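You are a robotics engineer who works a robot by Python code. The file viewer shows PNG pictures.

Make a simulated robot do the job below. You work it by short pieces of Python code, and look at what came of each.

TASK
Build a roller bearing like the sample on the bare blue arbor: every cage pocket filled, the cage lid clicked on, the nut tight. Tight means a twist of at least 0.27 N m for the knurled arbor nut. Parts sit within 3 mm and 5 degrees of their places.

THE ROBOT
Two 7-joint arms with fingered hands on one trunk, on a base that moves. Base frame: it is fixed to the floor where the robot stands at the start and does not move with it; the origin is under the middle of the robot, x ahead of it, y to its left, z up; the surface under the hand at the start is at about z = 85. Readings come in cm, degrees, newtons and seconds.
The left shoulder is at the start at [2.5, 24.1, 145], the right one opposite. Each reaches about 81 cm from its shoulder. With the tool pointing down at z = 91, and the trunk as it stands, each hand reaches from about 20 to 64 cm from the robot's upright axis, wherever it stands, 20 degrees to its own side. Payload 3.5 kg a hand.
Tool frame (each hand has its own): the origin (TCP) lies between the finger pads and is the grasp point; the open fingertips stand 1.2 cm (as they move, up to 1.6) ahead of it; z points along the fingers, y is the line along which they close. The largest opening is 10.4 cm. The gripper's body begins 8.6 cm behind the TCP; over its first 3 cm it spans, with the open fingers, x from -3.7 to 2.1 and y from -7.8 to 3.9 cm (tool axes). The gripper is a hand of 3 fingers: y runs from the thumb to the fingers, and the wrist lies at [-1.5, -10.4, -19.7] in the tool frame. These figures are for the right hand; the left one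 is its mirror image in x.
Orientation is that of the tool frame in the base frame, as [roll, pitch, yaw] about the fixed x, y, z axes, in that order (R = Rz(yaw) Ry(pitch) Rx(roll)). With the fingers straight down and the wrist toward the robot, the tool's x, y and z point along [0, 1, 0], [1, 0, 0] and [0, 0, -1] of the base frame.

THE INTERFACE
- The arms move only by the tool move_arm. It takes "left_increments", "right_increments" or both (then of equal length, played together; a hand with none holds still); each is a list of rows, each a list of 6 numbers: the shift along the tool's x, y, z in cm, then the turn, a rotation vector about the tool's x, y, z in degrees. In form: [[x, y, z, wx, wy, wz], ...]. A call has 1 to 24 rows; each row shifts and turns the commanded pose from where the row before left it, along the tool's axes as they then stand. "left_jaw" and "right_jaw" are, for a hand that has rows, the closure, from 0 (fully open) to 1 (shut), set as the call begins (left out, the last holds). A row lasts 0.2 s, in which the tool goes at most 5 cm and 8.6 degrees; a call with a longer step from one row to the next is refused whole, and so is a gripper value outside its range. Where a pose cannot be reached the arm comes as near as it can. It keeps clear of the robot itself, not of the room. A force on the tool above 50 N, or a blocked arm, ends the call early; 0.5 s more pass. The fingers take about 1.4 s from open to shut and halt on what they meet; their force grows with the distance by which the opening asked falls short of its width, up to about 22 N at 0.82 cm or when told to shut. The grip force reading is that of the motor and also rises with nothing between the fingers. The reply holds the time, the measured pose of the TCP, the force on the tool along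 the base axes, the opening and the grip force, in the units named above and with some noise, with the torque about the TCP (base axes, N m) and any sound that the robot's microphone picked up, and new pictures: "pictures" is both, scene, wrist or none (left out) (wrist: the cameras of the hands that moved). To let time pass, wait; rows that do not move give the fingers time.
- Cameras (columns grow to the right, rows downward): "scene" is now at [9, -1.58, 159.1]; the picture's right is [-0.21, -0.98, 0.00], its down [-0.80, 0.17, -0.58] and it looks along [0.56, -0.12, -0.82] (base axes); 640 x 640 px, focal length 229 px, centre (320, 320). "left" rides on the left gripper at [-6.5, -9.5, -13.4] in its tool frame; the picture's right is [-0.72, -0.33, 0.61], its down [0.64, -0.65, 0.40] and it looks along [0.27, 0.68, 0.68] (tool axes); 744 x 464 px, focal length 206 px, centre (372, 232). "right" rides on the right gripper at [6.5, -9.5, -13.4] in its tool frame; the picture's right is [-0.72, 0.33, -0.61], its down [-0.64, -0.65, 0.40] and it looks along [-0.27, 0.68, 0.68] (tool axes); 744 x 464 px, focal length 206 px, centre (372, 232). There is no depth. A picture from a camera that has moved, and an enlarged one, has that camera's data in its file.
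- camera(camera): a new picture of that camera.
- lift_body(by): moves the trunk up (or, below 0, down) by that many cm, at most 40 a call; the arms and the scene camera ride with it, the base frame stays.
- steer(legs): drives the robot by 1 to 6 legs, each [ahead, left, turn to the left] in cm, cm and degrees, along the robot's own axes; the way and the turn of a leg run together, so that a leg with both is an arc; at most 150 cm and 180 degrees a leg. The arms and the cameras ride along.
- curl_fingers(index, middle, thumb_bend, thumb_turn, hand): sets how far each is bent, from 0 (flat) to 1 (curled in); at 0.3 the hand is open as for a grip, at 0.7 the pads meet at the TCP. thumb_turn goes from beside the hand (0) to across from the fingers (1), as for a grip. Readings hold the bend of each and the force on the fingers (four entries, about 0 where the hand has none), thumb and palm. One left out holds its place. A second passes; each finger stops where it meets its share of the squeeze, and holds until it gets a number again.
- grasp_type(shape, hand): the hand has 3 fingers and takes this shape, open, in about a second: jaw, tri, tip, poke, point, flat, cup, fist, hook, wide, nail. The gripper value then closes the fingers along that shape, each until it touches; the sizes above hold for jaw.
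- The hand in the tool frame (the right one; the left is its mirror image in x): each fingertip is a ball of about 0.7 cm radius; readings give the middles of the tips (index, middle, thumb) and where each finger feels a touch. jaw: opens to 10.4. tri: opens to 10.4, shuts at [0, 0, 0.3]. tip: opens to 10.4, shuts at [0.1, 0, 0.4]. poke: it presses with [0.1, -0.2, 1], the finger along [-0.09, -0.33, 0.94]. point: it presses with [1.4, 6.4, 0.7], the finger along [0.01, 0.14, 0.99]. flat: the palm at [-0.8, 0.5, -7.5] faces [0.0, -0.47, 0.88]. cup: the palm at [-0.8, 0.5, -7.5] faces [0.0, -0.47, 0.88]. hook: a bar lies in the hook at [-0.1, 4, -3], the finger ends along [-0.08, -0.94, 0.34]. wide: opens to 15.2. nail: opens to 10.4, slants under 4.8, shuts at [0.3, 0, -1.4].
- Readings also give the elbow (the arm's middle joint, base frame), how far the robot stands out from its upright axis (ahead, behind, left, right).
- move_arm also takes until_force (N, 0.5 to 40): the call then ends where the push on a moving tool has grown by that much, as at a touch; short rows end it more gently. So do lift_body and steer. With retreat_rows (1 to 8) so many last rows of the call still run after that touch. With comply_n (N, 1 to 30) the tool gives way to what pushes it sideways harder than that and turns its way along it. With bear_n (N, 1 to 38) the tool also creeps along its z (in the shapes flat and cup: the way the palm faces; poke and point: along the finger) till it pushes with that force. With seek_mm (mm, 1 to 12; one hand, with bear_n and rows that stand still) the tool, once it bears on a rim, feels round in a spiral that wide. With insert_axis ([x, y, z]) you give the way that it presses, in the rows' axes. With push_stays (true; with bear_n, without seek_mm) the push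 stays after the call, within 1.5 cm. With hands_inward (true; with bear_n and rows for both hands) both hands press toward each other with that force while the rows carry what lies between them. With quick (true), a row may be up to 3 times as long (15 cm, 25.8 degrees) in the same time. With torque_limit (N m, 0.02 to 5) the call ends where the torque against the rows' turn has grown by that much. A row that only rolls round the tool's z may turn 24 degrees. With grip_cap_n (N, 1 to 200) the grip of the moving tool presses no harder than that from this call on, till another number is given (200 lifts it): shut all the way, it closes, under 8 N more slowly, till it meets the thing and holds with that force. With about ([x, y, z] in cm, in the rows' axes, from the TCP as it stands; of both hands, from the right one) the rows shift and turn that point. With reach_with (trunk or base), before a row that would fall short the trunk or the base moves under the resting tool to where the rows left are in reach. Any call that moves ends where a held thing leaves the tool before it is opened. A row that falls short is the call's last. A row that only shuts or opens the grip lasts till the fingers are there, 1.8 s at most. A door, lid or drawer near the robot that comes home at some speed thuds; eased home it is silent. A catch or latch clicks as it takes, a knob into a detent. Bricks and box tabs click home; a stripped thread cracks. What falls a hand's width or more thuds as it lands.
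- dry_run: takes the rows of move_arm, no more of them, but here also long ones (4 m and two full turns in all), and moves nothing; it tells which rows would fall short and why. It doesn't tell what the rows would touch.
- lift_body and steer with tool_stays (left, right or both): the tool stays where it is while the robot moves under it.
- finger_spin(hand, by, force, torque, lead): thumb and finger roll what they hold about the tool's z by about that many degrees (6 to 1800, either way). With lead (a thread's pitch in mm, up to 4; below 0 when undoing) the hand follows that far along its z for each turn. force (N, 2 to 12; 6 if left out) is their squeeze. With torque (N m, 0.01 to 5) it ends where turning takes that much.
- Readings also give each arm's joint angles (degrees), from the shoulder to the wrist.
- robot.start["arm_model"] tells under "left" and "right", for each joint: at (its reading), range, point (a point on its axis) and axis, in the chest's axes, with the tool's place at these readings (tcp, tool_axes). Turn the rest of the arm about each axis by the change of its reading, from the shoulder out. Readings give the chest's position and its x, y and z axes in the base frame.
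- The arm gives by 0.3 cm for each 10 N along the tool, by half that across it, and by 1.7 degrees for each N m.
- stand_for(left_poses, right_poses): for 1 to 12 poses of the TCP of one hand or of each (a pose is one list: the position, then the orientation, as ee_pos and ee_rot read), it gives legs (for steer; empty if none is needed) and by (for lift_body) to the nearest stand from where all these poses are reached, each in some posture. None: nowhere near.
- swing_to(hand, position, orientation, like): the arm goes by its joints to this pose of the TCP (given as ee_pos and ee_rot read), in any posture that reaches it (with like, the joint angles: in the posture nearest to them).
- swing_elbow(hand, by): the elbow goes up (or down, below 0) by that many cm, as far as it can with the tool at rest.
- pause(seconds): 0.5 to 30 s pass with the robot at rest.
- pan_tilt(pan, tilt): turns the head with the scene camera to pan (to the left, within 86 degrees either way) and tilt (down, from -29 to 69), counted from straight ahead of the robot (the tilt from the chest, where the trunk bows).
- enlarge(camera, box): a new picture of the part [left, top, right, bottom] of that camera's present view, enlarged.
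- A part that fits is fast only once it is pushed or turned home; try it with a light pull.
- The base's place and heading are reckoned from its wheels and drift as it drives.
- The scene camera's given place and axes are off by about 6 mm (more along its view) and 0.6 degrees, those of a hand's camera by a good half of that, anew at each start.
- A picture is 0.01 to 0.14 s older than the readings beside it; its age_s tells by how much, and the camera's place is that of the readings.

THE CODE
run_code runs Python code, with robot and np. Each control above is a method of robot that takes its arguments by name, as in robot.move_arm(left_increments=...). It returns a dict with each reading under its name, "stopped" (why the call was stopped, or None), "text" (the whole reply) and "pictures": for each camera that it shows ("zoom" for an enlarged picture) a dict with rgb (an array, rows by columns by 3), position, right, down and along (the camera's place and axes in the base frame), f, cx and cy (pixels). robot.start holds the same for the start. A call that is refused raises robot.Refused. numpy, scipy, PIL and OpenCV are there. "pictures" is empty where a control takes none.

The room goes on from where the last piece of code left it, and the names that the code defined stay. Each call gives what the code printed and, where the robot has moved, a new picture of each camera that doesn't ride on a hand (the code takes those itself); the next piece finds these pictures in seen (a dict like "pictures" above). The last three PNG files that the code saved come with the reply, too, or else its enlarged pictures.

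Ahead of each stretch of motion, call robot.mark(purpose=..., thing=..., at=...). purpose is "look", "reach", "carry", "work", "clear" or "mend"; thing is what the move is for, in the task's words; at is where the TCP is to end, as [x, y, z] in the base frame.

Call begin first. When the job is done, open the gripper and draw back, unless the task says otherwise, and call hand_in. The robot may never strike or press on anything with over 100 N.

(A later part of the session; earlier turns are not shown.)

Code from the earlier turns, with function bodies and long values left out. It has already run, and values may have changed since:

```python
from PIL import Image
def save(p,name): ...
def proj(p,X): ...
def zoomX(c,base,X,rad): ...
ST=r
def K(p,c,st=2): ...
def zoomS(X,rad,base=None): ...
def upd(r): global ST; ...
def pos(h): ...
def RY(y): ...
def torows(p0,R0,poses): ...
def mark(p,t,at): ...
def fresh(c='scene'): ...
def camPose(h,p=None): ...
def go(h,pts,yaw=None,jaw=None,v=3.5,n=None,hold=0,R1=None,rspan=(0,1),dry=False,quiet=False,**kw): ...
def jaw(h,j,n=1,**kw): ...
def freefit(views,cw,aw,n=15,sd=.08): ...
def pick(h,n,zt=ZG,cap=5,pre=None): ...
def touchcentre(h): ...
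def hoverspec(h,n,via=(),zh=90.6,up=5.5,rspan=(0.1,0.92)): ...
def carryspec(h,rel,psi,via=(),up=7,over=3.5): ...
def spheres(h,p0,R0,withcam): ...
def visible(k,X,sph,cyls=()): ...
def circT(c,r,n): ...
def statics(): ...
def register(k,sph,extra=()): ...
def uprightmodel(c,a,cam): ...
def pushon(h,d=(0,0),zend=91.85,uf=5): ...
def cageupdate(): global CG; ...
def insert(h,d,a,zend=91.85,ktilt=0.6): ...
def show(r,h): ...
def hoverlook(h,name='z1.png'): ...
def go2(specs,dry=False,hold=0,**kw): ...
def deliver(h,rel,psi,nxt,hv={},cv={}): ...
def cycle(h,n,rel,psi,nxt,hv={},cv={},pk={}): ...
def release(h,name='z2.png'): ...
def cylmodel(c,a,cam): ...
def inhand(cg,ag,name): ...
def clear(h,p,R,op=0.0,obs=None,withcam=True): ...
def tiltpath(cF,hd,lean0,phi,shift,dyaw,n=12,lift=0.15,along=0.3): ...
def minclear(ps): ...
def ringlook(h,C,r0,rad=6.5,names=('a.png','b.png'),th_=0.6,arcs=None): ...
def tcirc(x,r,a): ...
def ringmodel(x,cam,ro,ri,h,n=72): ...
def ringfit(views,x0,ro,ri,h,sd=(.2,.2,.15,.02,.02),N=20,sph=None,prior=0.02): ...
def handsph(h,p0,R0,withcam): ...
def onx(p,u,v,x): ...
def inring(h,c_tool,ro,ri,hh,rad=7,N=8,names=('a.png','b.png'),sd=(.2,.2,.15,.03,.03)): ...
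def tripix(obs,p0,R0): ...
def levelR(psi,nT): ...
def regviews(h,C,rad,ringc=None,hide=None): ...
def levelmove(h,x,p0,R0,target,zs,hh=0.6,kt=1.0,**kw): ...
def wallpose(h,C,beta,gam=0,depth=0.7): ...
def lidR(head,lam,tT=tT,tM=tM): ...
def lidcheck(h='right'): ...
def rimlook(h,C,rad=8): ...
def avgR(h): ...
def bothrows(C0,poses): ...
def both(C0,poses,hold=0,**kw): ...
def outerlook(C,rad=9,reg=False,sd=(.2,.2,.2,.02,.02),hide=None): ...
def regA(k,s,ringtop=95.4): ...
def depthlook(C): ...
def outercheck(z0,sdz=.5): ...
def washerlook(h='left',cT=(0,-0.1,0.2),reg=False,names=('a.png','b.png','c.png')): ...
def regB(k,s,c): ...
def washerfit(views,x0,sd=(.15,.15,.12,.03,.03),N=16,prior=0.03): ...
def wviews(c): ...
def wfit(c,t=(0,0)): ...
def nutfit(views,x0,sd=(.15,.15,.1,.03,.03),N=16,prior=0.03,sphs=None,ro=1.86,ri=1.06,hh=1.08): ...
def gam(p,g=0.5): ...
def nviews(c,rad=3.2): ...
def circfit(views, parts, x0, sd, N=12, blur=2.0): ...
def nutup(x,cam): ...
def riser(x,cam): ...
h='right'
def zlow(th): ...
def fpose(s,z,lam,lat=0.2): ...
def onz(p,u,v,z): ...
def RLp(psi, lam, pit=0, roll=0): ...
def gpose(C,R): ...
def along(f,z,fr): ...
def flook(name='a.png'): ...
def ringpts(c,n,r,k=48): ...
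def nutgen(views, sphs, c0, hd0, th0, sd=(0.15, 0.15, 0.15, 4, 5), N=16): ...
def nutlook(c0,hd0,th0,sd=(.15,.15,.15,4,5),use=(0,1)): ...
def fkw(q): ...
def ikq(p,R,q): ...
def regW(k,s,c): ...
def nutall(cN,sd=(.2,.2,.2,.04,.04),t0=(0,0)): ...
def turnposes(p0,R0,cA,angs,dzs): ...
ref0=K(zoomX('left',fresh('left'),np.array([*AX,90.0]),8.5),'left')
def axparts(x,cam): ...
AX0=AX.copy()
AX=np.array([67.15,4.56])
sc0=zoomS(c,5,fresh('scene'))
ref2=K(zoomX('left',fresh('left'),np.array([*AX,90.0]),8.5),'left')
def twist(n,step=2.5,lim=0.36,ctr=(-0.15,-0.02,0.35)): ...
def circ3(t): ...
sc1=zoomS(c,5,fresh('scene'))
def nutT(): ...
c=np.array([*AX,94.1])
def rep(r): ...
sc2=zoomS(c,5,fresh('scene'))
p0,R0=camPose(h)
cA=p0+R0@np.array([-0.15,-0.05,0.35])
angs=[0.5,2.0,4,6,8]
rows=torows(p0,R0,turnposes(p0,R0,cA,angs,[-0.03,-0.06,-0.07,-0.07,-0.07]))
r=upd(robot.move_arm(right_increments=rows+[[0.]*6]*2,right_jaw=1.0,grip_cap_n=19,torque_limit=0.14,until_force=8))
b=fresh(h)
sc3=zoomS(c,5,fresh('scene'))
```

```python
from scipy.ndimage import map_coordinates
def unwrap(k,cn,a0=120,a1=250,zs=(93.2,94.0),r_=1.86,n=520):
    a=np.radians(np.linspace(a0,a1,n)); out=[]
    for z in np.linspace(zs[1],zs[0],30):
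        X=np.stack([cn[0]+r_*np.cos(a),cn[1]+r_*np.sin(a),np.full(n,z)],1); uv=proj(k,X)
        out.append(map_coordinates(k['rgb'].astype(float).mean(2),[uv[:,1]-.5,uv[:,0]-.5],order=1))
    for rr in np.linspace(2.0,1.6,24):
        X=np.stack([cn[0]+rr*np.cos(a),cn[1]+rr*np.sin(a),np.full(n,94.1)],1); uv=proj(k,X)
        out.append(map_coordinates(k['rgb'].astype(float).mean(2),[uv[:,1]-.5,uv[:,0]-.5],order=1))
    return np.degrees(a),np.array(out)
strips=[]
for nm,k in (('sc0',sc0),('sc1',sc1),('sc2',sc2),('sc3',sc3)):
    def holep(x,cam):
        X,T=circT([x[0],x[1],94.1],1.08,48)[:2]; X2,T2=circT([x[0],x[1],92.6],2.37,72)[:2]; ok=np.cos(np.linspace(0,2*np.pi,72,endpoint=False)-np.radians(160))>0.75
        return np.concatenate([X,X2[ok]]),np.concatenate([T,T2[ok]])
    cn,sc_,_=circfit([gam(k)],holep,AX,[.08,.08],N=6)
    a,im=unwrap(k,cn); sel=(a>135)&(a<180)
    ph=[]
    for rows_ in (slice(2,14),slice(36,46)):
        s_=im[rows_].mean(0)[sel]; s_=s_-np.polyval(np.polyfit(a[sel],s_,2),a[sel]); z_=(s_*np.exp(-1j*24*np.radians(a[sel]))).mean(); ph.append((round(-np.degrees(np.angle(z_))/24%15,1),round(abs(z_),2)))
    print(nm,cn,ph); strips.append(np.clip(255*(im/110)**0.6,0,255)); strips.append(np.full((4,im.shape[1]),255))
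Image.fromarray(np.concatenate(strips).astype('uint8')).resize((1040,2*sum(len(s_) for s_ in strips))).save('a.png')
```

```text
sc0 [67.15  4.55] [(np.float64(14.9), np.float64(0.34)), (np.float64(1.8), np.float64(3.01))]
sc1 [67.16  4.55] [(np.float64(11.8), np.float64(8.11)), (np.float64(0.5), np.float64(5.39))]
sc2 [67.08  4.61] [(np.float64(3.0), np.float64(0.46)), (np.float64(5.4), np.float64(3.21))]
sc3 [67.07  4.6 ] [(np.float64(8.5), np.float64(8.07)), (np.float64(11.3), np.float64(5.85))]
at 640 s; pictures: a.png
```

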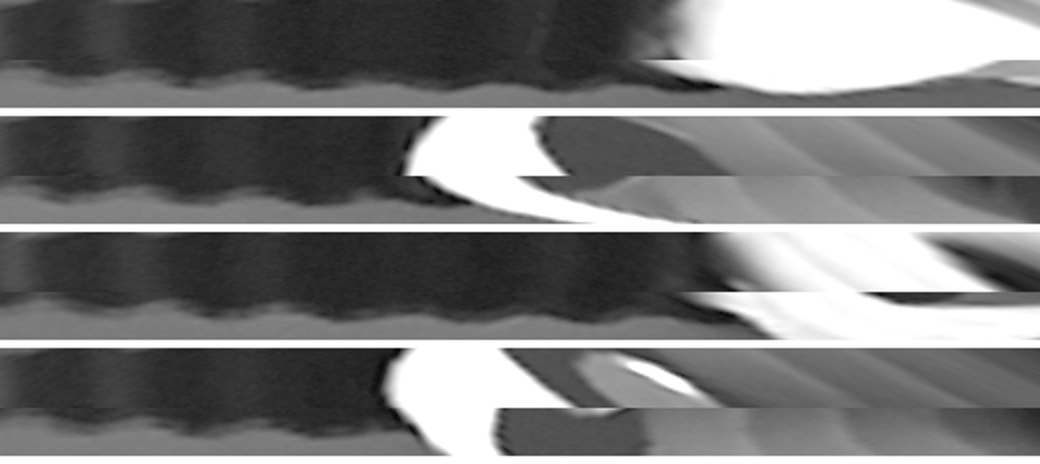

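```python
def twist2(n,step,lim,cap=None,ctr=None):
    p0,R0=camPose(h); cc_=circ3(ST['right_fingertips'])[0] if ctr is None else ctr; cA=p0+R0@np.r_[cc_,0.35]; angs=np.cumsum([step]*n)
    rows=torows(p0,R0,turnposes(p0,R0,cA,angs,[0.0]*n)); kw={} if cap is None else dict(grip_cap_n=cap,right_jaw=1.0)
    r=upd(robot.move_arm(right_increments=rows+[[0.]*6]*2,torque_limit=lim,until_force=9,**kw)); show(r,h); rep(r)
    b=fresh(h); save(gam(K(zoomX(h,b,c-[0,0,.5],4),h)),'a.png'); k=zoomS(c,5,fresh('scene')); save(gam(k),'b.png')
    save(gam(K(zoomX('left',fresh('left'),c-[0,0,1],3.5),'left'),.6),'c.png'); return r,k
r,sc4=twist2(5,2.0,0.33)
```

```text
t 641.8 right [66.88, 4.88, 94.01] [179.9, 0.1, 111.9] F [-3.4, 5.5, 0.1] w 2.15 tips [[0.68, 1.59, 0.31], [-1.14, 1.78, 0.38], [0.01, -2.03, 0.28]] ff [12.9, 10.0, 0.1, 0.0, 18.7, 0.0] touch [[0.53, 1.57, 0.39], [-1.08, 1.74, 0.37], [0.06, -1.94, 0.36]] q [66.8, 27.9, -79.8, 113.0, 38.8, -69.8, 47.6]
centre [-0.41 -0.08] 2.0 F tool [ 6.8 -1.3  0.2] T [0.03 0.04 0.15] Tnut 0.16 grip 19.1
at 642 s; pictures: scene, a.png, b.png, c.png
```

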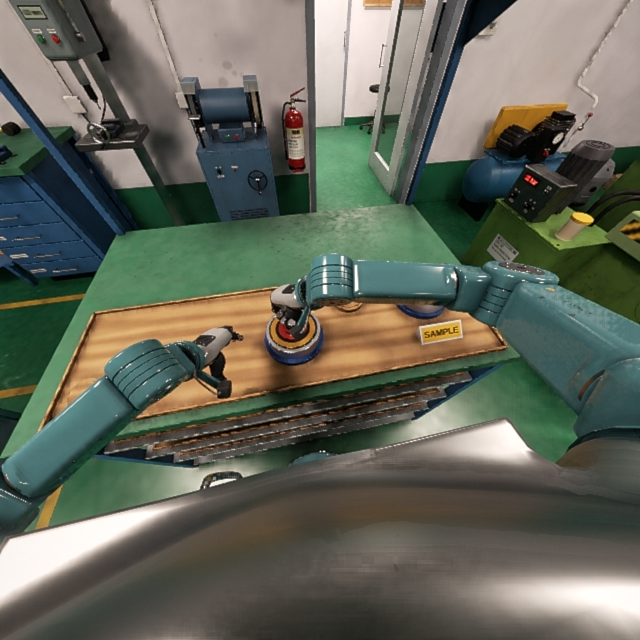

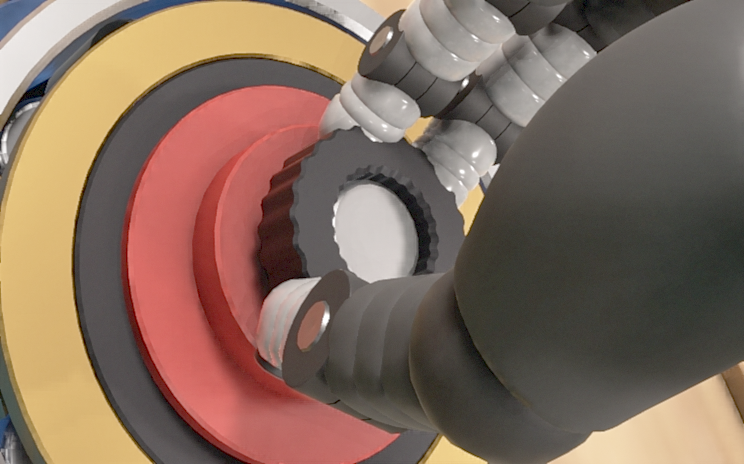

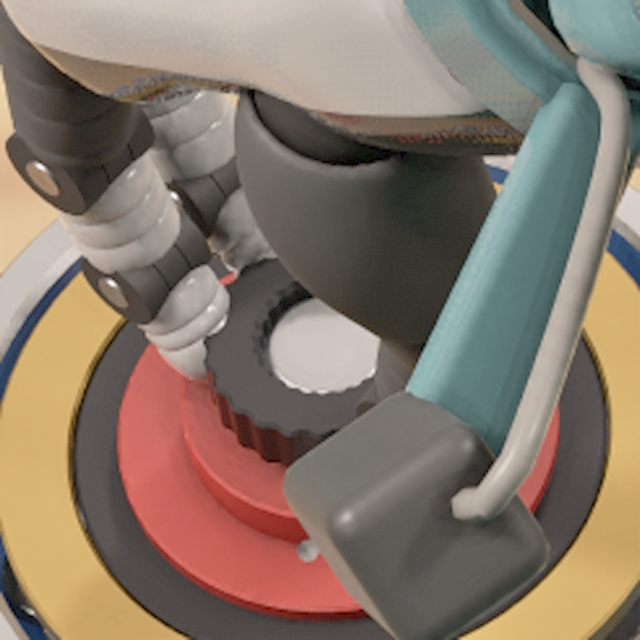

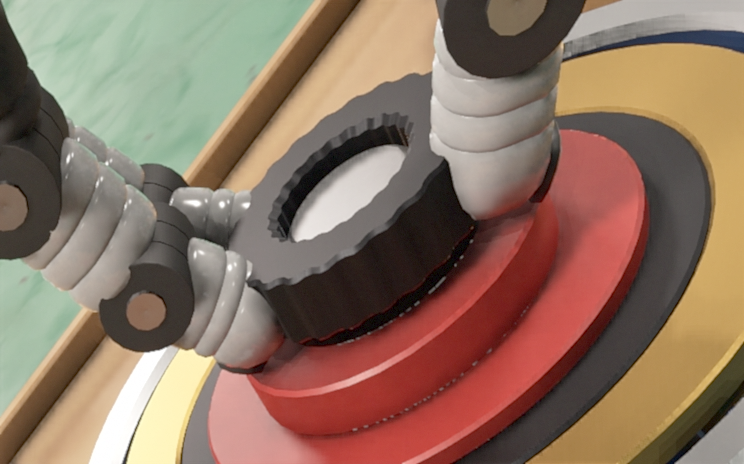

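```python
r,sc5=twist2(4,2.0,0.2,ctr=np.array([-0.3,0.8]))
```

```text
t 643.8 right [67.2, 5.02, 93.92] [180.0, -0.1, 104.3] F [0.1, 3.4, 0.7] w 2.15 tips [[0.71, 1.51, 0.35], [-0.95, 1.78, 0.44], [-0.19, -2.08, 0.32]] ff [13.7, 9.9, 0.0, 0.1, 17.2, 0.1] touch [[0.66, 1.56, 0.41], [-0.98, 1.68, 0.38], [-0.25, -1.98, 0.35]] q [65.4, 25.9, -79.1, 113.7, 34.1, -75.9, 55.8]
centre [-0.41 -0.12] 1.97 F tool [ 5.   0.1 -0. ] T [ 0.05 -0.04  0.26] Tnut 0.26 grip 19.2
at 644 s; pictures: scene, a.png, b.png, c.png
```

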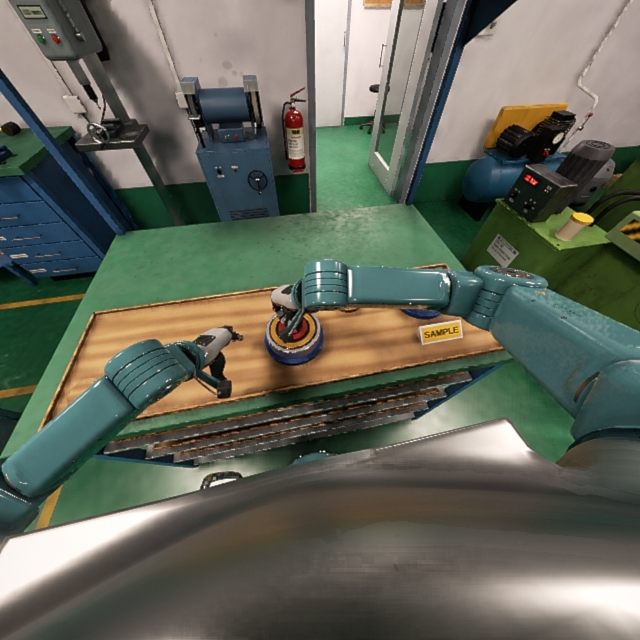

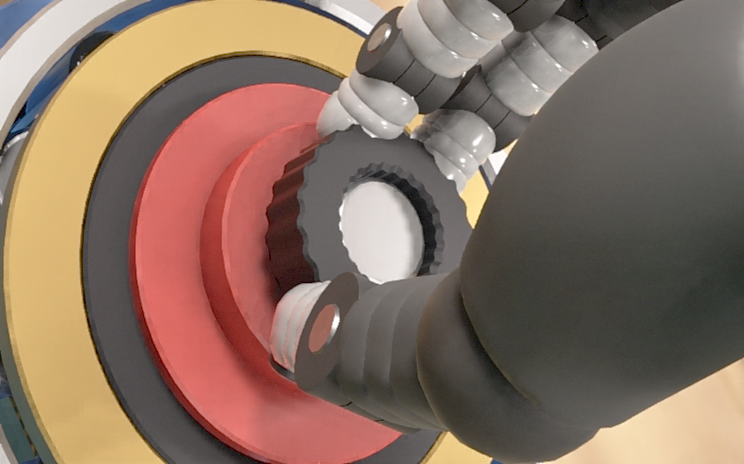

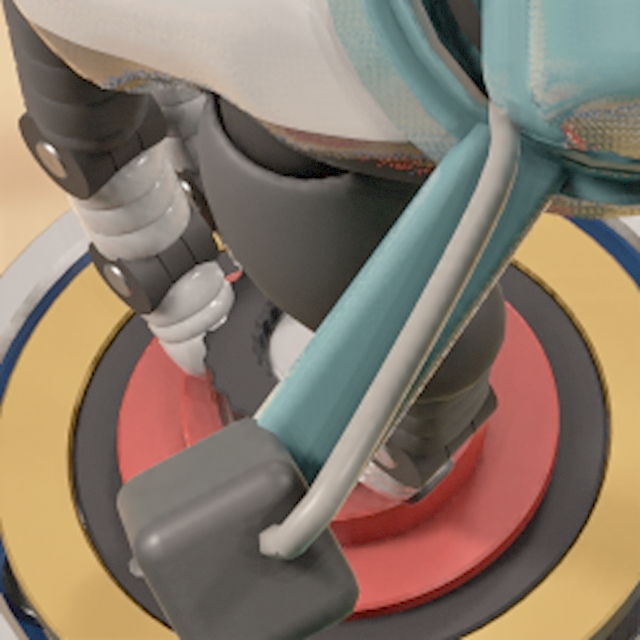

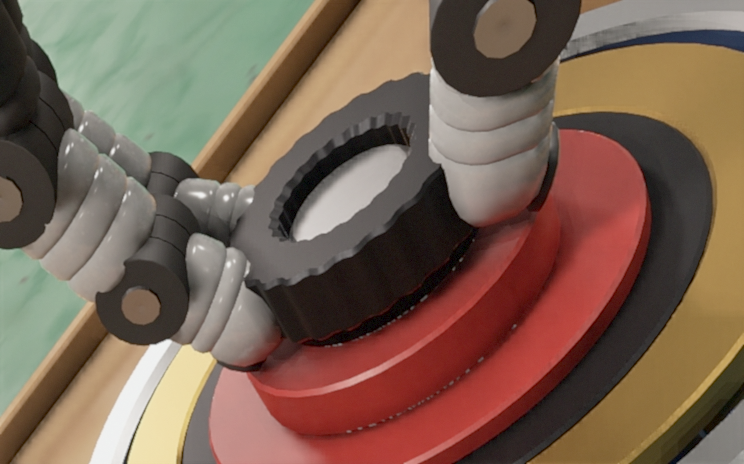

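```python
L5=K(zoomX('left',fresh('left'),c-[0,0,1],3.5),'left')
r,sc6=twist2(3,1.5,0.14,ctr=np.array([-0.35,0.0]))
```

```text
t 645.2 right [67.13, 5.23, 93.74] [-180.0, -0.2, 100.8] F [0.6, 6.3, -0.4] w 2.1 tips [[0.58, 1.4, 0.25], [-1.07, 1.79, 0.27], [0.85, -1.76, 0.2]] ff [10.2, 11.8, 0.0, 0.1, 15.2, 0.0] touch [[0.63, 1.28, 0.29], [-1.08, 1.68, 0.23], [0.59, -1.48, 0.21]] q [64.8, 24.7, -78.9, 113.9, 32.2, -78.7, 59.3]
   > stopped in row 4 (right hand): the torque grew by the amount asked; the commanded pose is now the measured one
centre [-0.69 -0.3 ] 2.12 F tool [6.1 1.7 0.4] T [0.03 0.   0.16] Tnut 0.166 grip 19.4
at 645 s; pictures: scene, a.png, b.png, c.png
```

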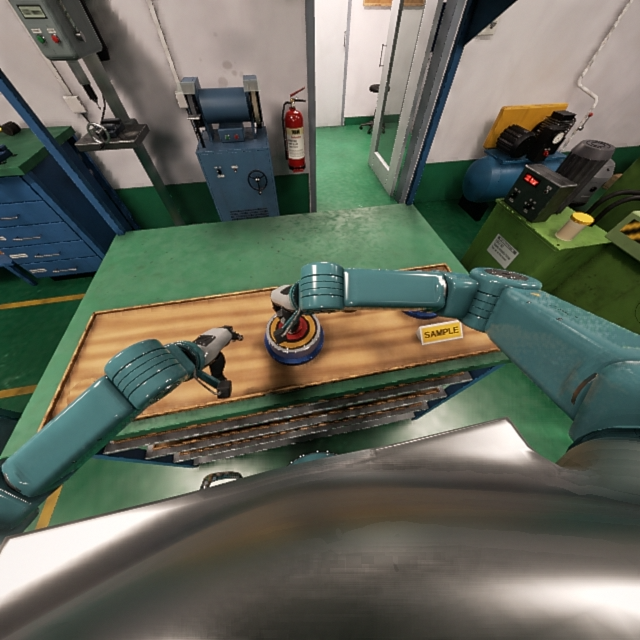

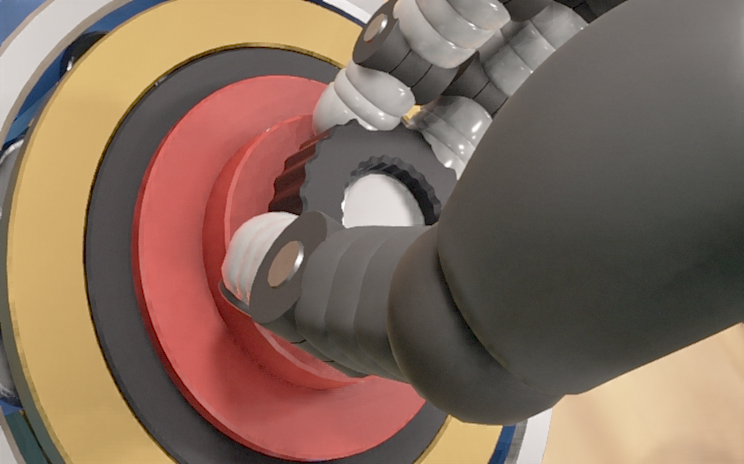

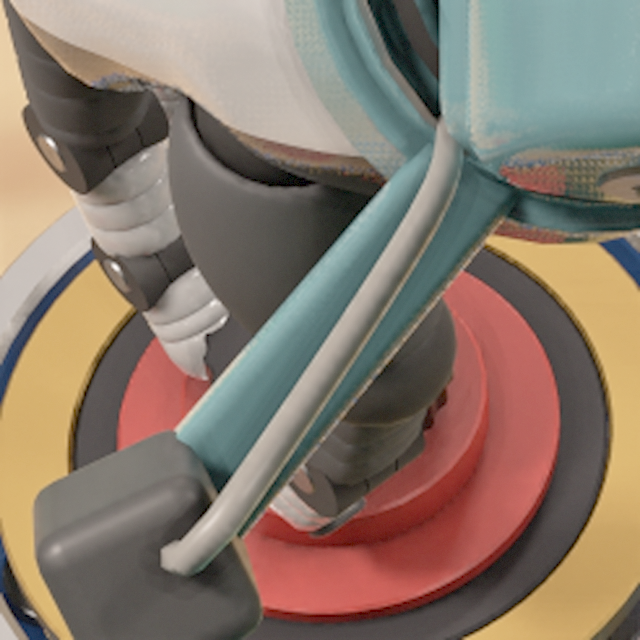

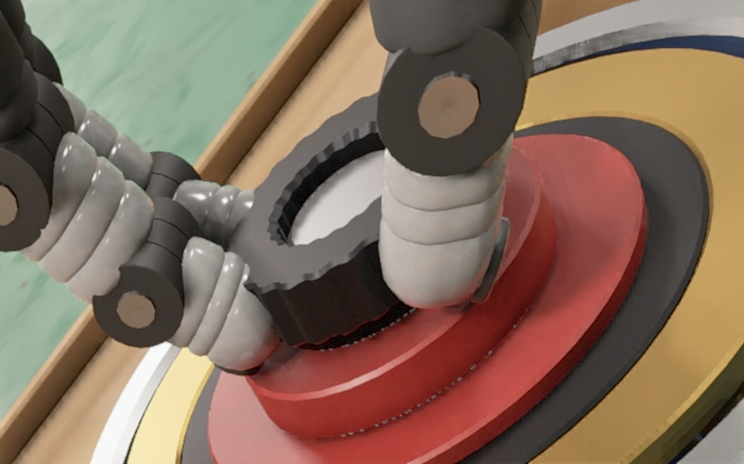

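```python
mark('reach','knurled arbor nut',[AX[0],AX[1],93.95])
r=jaw(h,0.47,n=2)
p0,R0=camPose(h); R1=RY(52); P=np.array([67.04,4.40,94.1])-R1@[-0.02,-0.14,-0.14]
r=go(h,[P],R1=R1,hold=1,grip_cap_n=7); t=nutT()
sc7=zoomS(c,5,fresh('scene')); L7=K(zoomX('left',fresh('left'),c-[0,0,1],3.5),'left')
```

```text
t 648.0 right [67.21, 5.34, 94.05] [179.9, -0.4, 100.9] F [-0.1, 0.7, 0.1] w 5.42 tips [[0.61, 3.4, 0.38], [-1.12, 3.53, 0.45], [0.06, -3.55, 0.29]] ff [0.0, 0.0, 0.1, 0.0, 0.0, 0.0] touch None q [64.7, 24.4, -78.9, 113.8, 32.1, -78.7, 59.2]
t 650.1 right [67.23, 4.23, 94.12] [-179.5, 0.2, 141.4] F [-0.4, 0.0, 0.0] w 5.42 tips [[0.61, 3.4, 0.38], [-1.12, 3.53, 0.45], [0.06, -3.55, 0.29]] ff [0.0, 0.1, 0.0, 0.0, 0.1, 0.0] touch None q [71.8, 31.2, -81.7, 104.7, 65.6, -54.7, 6.3]
   cam-pose [67.11  4.24 93.97] err [-0.   -0.28  0.01] rot err [-0.5   0.15 -0.7 ]
[67.11  4.24 93.97] [67.    4.46 94.06  0.01  0.  ] 3.77 nut in tool [ 0.22  0.11 -0.09]
[67.09  4.61 94.1  -0.    0.  ] 3.91
at 650 s; pictures: scene, a.png, b.png
```

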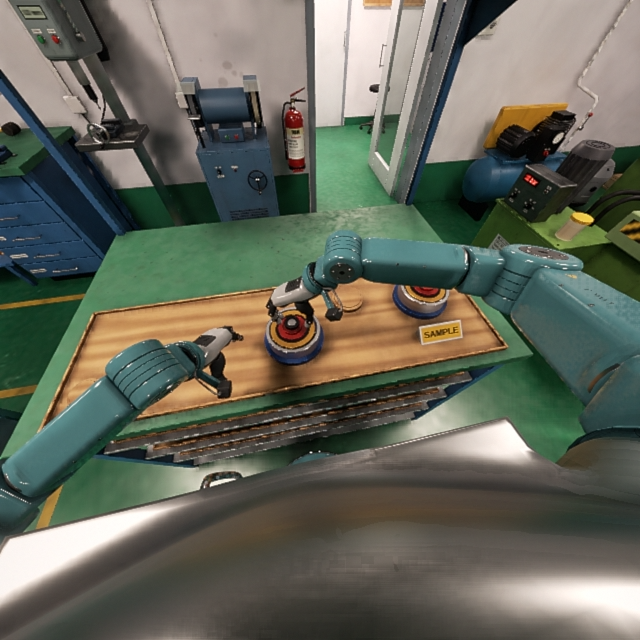

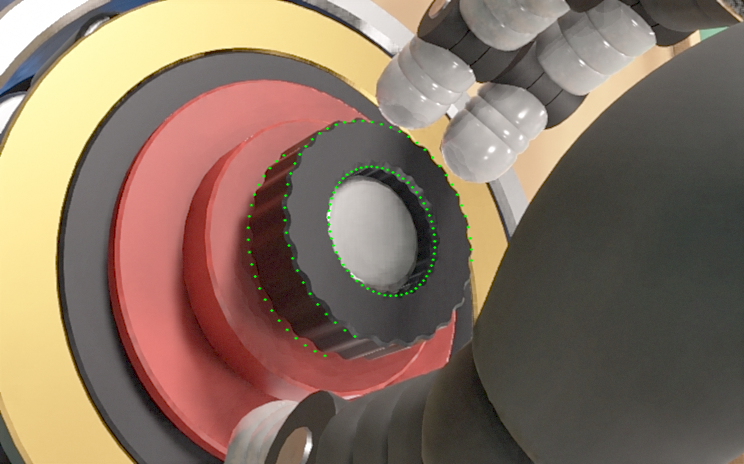

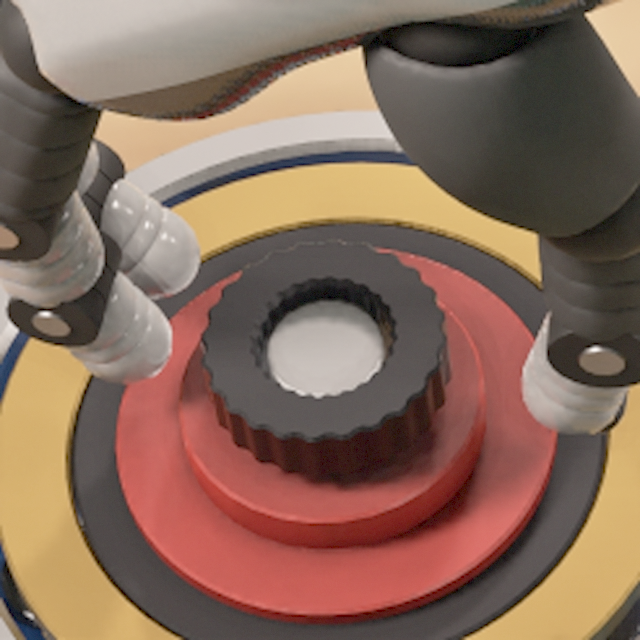

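```python
strips=[]
def phase(k,lo=125,hi=172):
    cn,sc_,_=circfit([gam(k)],holep,AX,[.08,.08],N=6)
    a,im=unwrap(k,cn); sel=(a>lo)&(a<hi); top=im[30:]
    # radial edge position of the top face along the angle
    g=np.clip((top-top[:4].mean(0))/(top[-4:].mean(0)-top[:4].mean(0)+1e-6),0,1).sum(0)[sel]
    A_=np.stack([np.cos(24*np.radians(a[sel])),np.sin(24*np.radians(a[sel])),np.ones(sel.sum()),a[sel]-150,(a[sel]-150)**2],1); co=np.linalg.lstsq(A_,g,rcond=None)[0]
    return cn,round(np.degrees(np.arctan2(co[1],co[0]))/24%15,1),round(np.hypot(co[0],co[1]),2),im
for nm,k in (('sc0',sc0),('sc1',sc1),('sc2',sc2),('sc3',sc3),('sc7',sc7)):
    cn,ph,am,im=phase(k,122,166); print(nm,cn,ph,am); strips+= [np.clip(255*(im/110)**0.6,0,255),np.full((4,im.shape[1]),255)]
Image.fromarray(np.concatenate(strips).astype('uint8')).resize((1040,2*sum(len(s_) for s_ in strips))).save('a.png')
ref7=K(zoomX('left',fresh('left'),np.array([*AX,90.0]),8.5),'left')
def rstrip(k,cn):
    a=np.radians(np.linspace(100,260,800)); out=[]
    for rr in np.linspace(6.3,5.2,40):
        X=np.stack([cn[0]+rr*np.cos(a),cn[1]+rr*np.sin(a),np.full(800,91.0)],1); uv=proj(k,X)
        out.append(np.stack([map_coordinates(k['rgb'][...,i].astype(float),[uv[:,1]-.5,uv[:,0]-.5],order=1) for i in range(3)],1))
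    return np.array(out)
st=[]
for k,c0_ in ((ref0,AX0),(ref2,AX),(ref7,AX)):
    cn,_,_=circfit([k],axparts,c0_,[.2,.2],N=8); print(cn); st+=[255*(rstrip(k,cn)/255)**0.6,np.full((4,800,3),255)]
Image.fromarray(np.concatenate(st).astype('uint8')).resize((1200,396)).save('b.png')
```

```text
sc0 [67.15  4.55] 1.6 2.52
sc1 [67.16  4.55] 1.6 2.66
sc2 [67.08  4.61] 5.1 2.6
sc3 [67.07  4.6 ] 2.5 2.37
sc7 [67.09  4.59] 14.5 2.45
[67.89  5.09]
[67.23  4.7 ]
[67.16  4.75]
at 650 s; pictures: a.png, b.png
```

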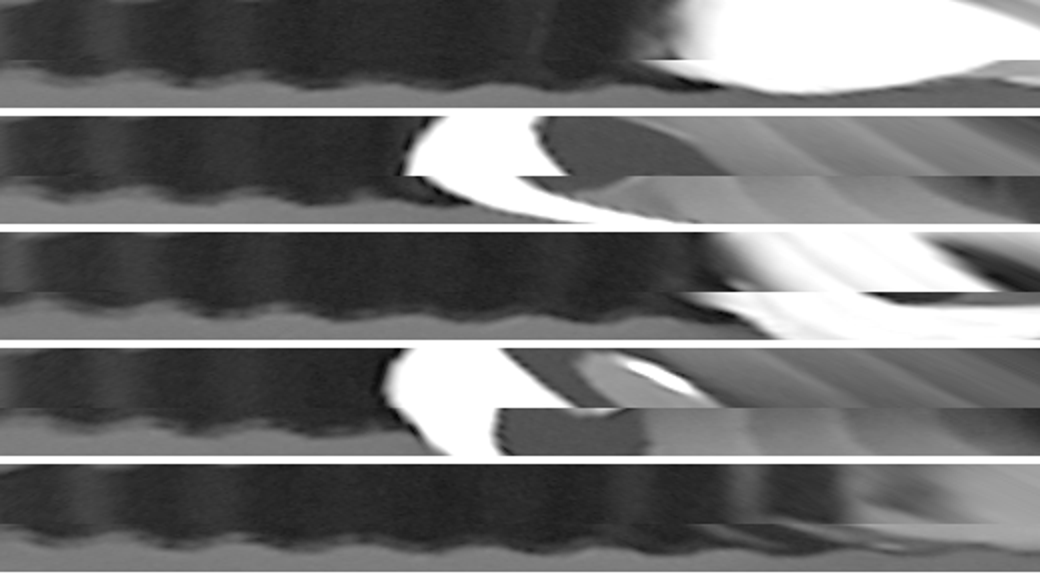

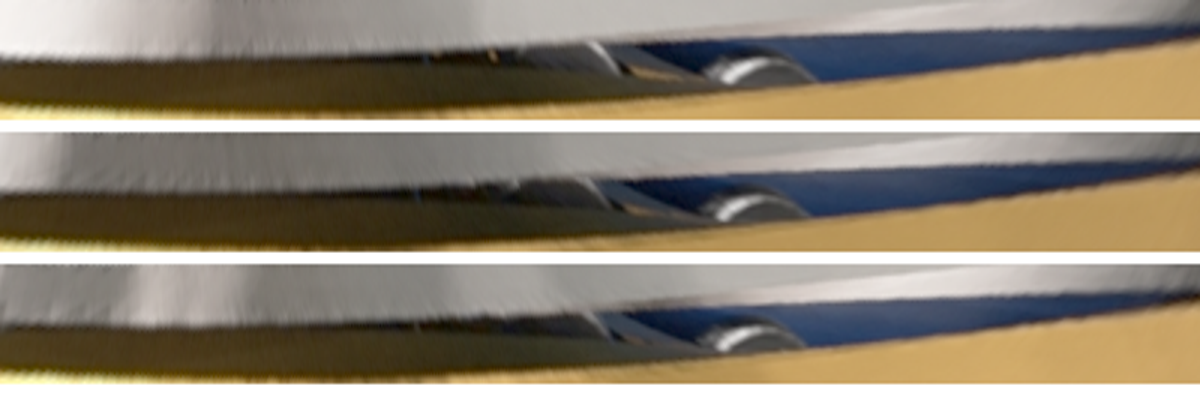

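```python
mark('work','knurled arbor nut',[AX[0],AX[1],93.93])
p0,R0=camPose(h); cN=p0+R0@t; R1=RY(47); P=cN-R1@[-0.04,-0.16,-0.15]
r=go(h,[P],R1=R1,n=2,hold=1,jaw=0.53); t=nutT()
```

```text
t 651.1 right [67.13, 4.55, 94.04] [180.0, 0.0, 137.2] F [0.2, 0.3, -0.1] w 4.87 tips [[0.62, 3.21, 0.4], [-1.11, 3.14, 0.41], [0.01, -3.18, 0.32]] ff [0.0, 0.0, 0.0, 0.0, 0.0, 0.0] touch None q [70.8, 31.1, -81.3, 106.4, 60.7, -55.4, 13.2]
   cam-pose [67.15  4.54 93.92] err [ 0.07 -0.07  0.01] rot err [-0.04 -0.13  0.08]
[67.15  4.54 93.92] [67.02  4.47 94.07  0.01  0.  ] 3.39 nut in tool [ 0.05 -0.14 -0.14]
[67.11  4.6  94.1  -0.    0.  ] 3.94
at 651 s; pictures: scene, a.png, b.png
```

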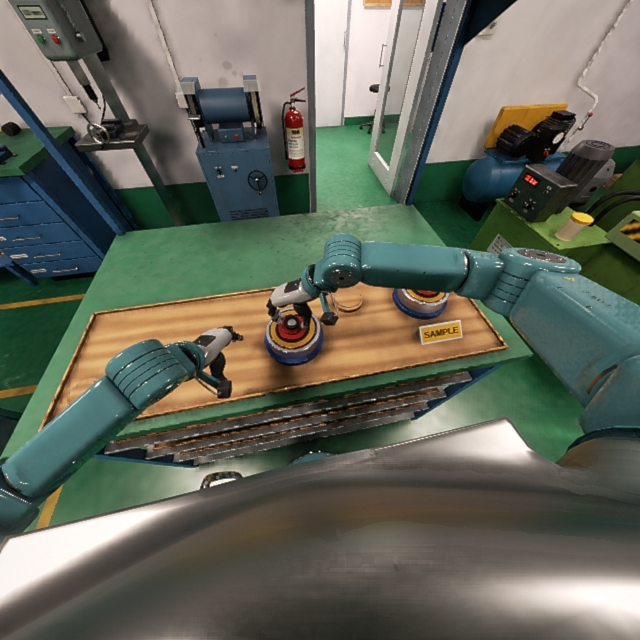

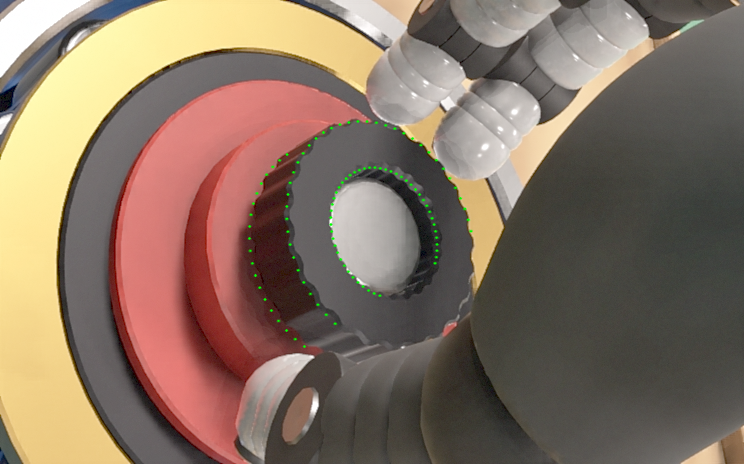

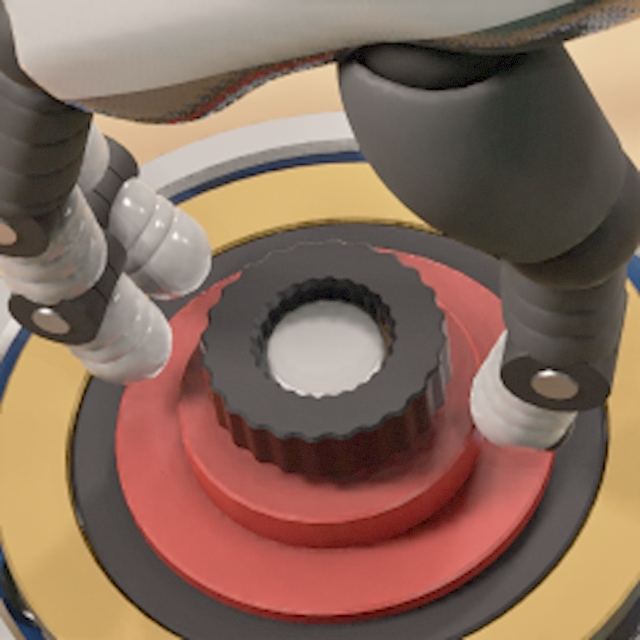

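```python
r=upd(robot.move_arm(right_increments=[[0.07,0.0,0,0,0,0]]+[[0.]*6]*5,right_jaw=1.0,grip_cap_n=7)); show(r,h); rep(r)
r=jaw(h,1.0,n=5,grip_cap_n=21); rep(r)
save(gam(zoomS(c,5,fresh('scene'))),'b.png')
```

```text
t 653.1 right [67.08, 4.61, 94.04] [180.0, 0.0, 137.2] F [1.0, 0.5, 0.0] w 3.23 tips [[0.54, 2.37, 0.46], [-1.04, 2.28, 0.45], [-0.05, -2.36, 0.26]] ff [3.6, 1.1, 0.1, 0.0, 4.3, 0.1] touch [[0.56, 1.9, 0.3], [-0.94, 1.69, 0.39], [0.02, -1.84, 0.31]] q [70.8, 31.1, -81.3, 106.6, 60.6, -55.5, 13.4]
centre [-0.12  0.05] 2.41 F tool [ 0.1  0.5 -0. ] T [ 0.01 -0.02  0.01] Tnut 0.009 grip 6.1
t 654.2 right [67.06, 4.61, 94.01] [180.0, 0.0, 137.2] F [-0.6, 0.6, 0.6] w 3.05 tips [[0.63, 2.17, 0.43], [-1.15, 2.19, 0.31], [0.15, -2.25, 0.25]] ff [13.9, 7.2, 0.0, 0.1, 19.8, 0.0] touch [[0.47, 1.8, 0.44], [-0.88, 1.73, 0.31], [0.06, -1.73, 0.27]] q [70.7, 31.1, -81.3, 106.6, 60.5, -55.5, 13.4]
centre [-0.28  0.03] 2.32 F tool [0.4 0.4 0.1] T [ 0.01 -0.02 -0.04] Tnut -0.04 grip 20.9
at 654 s; pictures: scene, b.png
```

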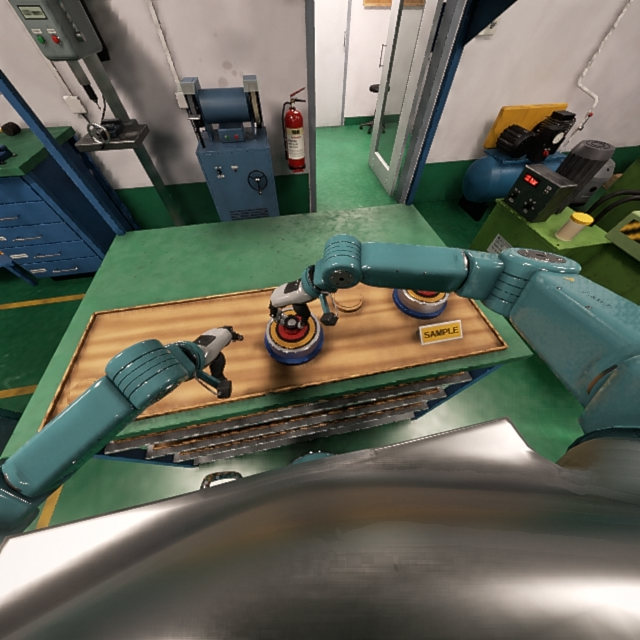

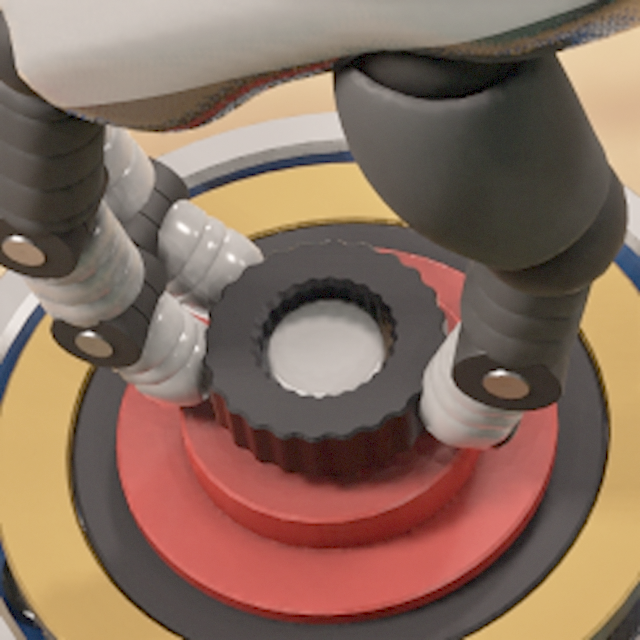

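```python
r,sc8=twist2(4,2.0,0.42,ctr=np.array([-0.2,-0.4]))
```

```text
t 655.7 right [67.0, 4.71, 93.97] [179.9, 0.0, 129.6] F [-1.4, 2.8, 0.9] w 2.93 tips [[0.76, 2.28, 0.39], [-1.04, 2.12, 0.35], [-0.31, -2.33, 0.36]] ff [13.6, 7.0, 0.1, 0.0, 19.2, 0.0] touch [[0.57, 1.83, 0.39], [-0.97, 1.76, 0.49], [-0.31, -1.84, 0.34]] q [69.2, 30.7, -80.5, 109.2, 52.8, -58.8, 24.9]
centre [0.05 0.01] 2.37 F tool [ 2.6 -0.4 -0. ] T [-0.02  0.03  0.22] Tnut 0.22 grip 21.5
at 656 s; pictures: scene, a.png, b.png, c.png
```

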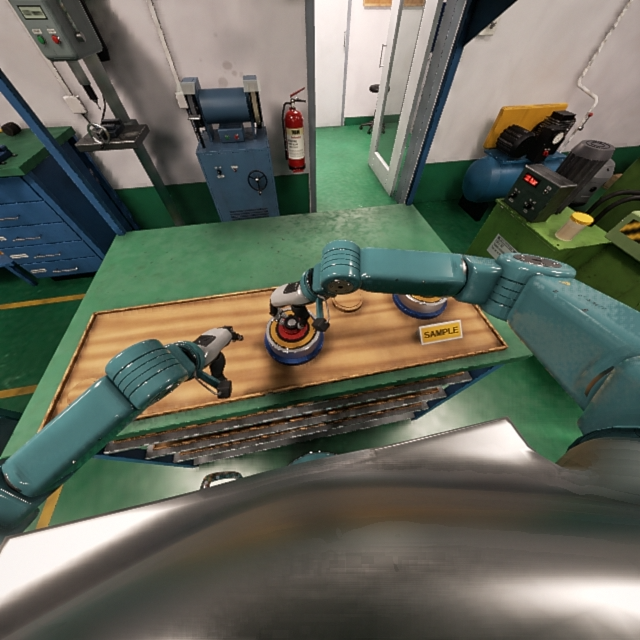

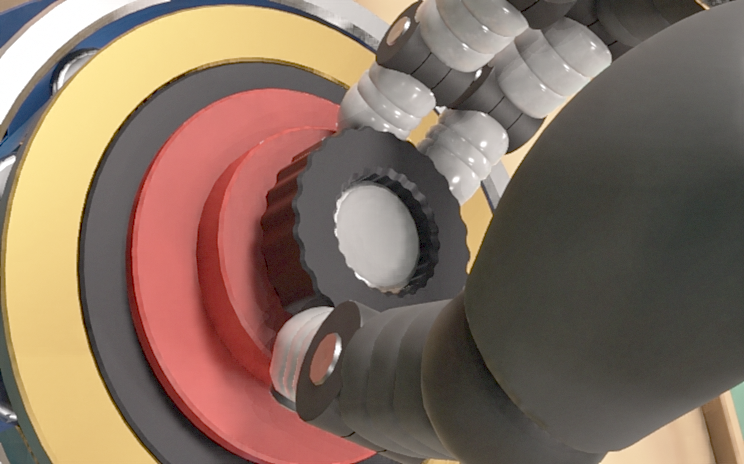

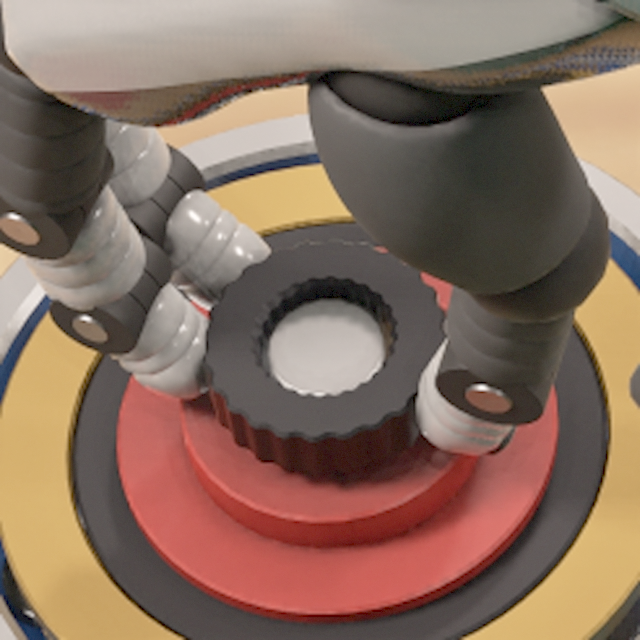

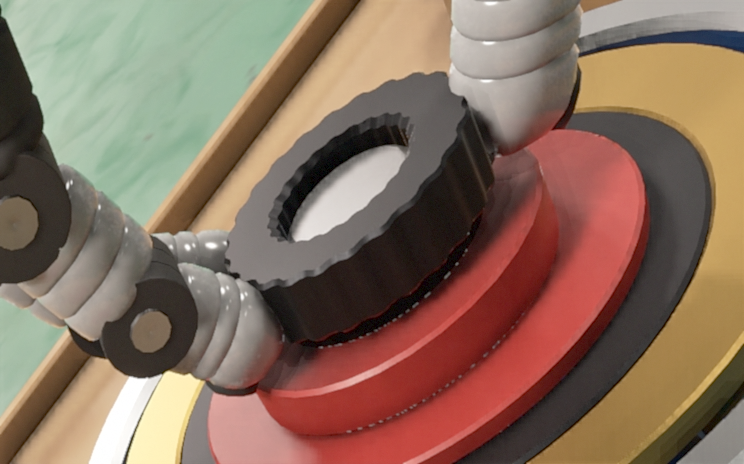

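```python
r,sc9=twist2(2,1.75,0.2,cap=22,ctr=np.array([0.0,-1.2]))
```

```text
t 657.1 right [67.02, 4.61, 93.96] [179.9, -0.2, 126.2] F [-1.8, 2.9, 1.0] w 2.77 tips [[0.62, 2.17, 0.42], [-1.04, 2.12, 0.35], [-0.18, -2.3, 0.34]] ff [16.1, 5.8, 0.0, 0.1, 20.6, 0.0] touch [[0.53, 1.81, 0.5], [-0.87, 1.71, 0.43], [-0.15, -1.88, 0.33]] q [68.4, 30.6, -80.0, 110.0, 49.9, -60.3, 29.2]
centre [-0.15  0.  ] 2.3 F tool [ 3.5 -0.4 -1. ] T [0.05 0.02 0.36] Tnut 0.36 grip 22.4
at 657 s; pictures: scene, a.png, b.png, c.png
```

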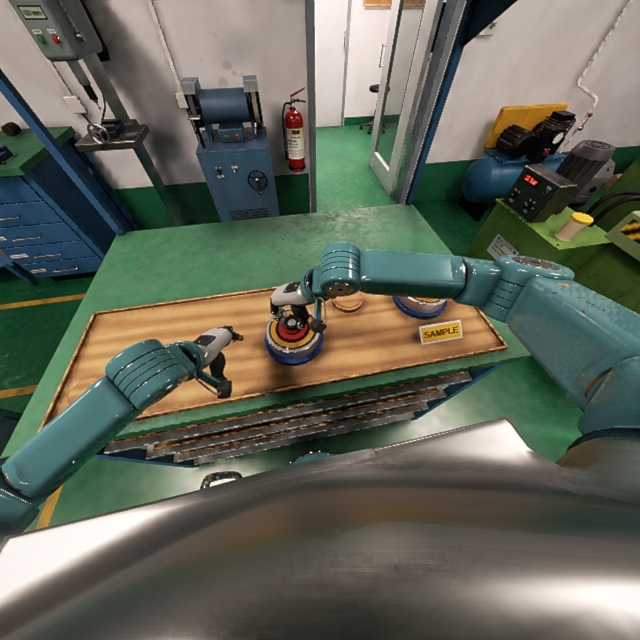

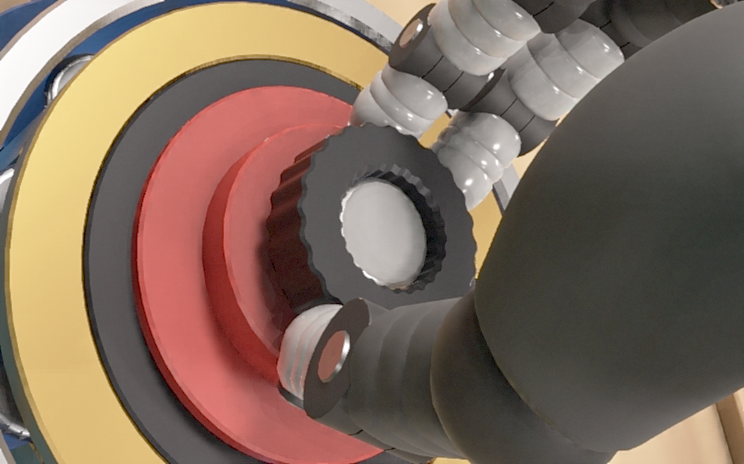

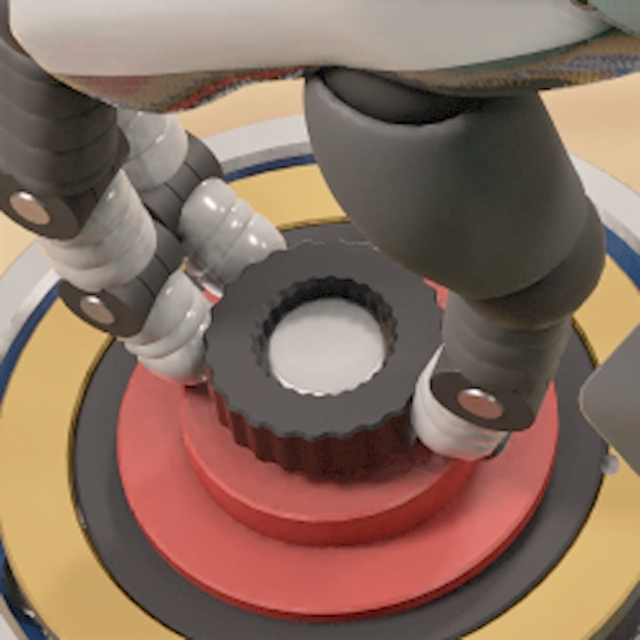

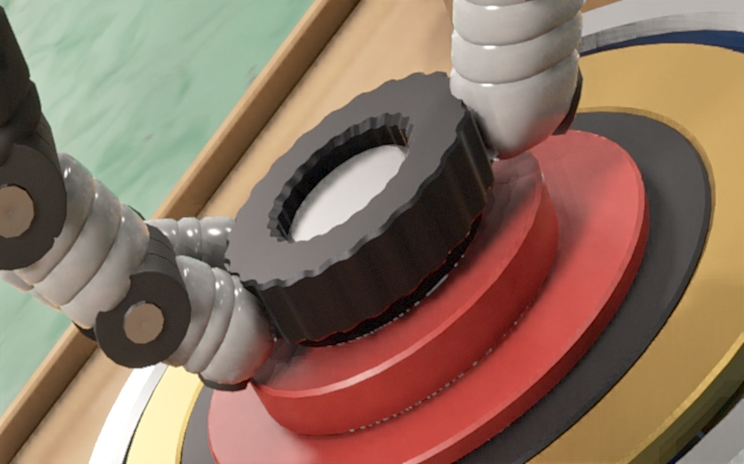

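```python
r=upd(robot.pause(seconds=0.8)); show(r,h); rep(r)
sc10=zoomS(c,5,fresh('scene'))
for nm,k in (('sc7',sc7),('sc8',sc8),('sc9',sc9),('sc10',sc10)): print(nm,phase(k,122,166)[:3])
ref9=K(zoomX('left',fresh('left'),np.array([*AX,90.0]),8.5),'left'); st=[]
for k in (ref7,ref9):
    cn,_,_=circfit([k],axparts,AX,[.2,.2],N=8); print(cn); st+=[255*(rstrip(k,cn)/255)**0.6,np.full((4,800,3),255)]
Image.fromarray(np.concatenate(st).astype('uint8')).resize((1200,264)).save('a.png')
```

```text
t 657.9 right [67.04, 4.59, 93.96] [179.9, -0.2, 126.3] F [-2.0, 2.3, 0.5] w 2.77 tips [[0.62, 2.17, 0.42], [-1.12, 2.19, 0.31], [-0.05, -2.25, 0.19]] ff [16.6, 5.8, 0.0, 0.0, 21.0, 0.0] touch [[0.48, 1.72, 0.44], [-0.9, 1.66, 0.2], [0.06, -1.94, 0.27]] q [68.5, 30.6, -80.0, 110.0, 50.0, -60.2, 29.1]
centre [-0.27  0.04] 2.31 F tool [ 3.1 -0.6 -1.4] T [ 0.01 -0.02  0.39] Tnut 0.389 grip 22.1
sc7 (array([67.09,  4.59]), np.float64(14.5), np.float64(2.45))
sc8 (array([67.08,  4.58]), np.float64(14.5), np.float64(2.48))
sc9 (array([67.09,  4.59]), np.float64(14.1), np.float64(2.5))
sc10 (array([67.09,  4.58]), np.float64(14.0), np.float64(2.5))
[67.16  4.75]
[67.16  4.76]
at 658 s; pictures: scene, a.png
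```

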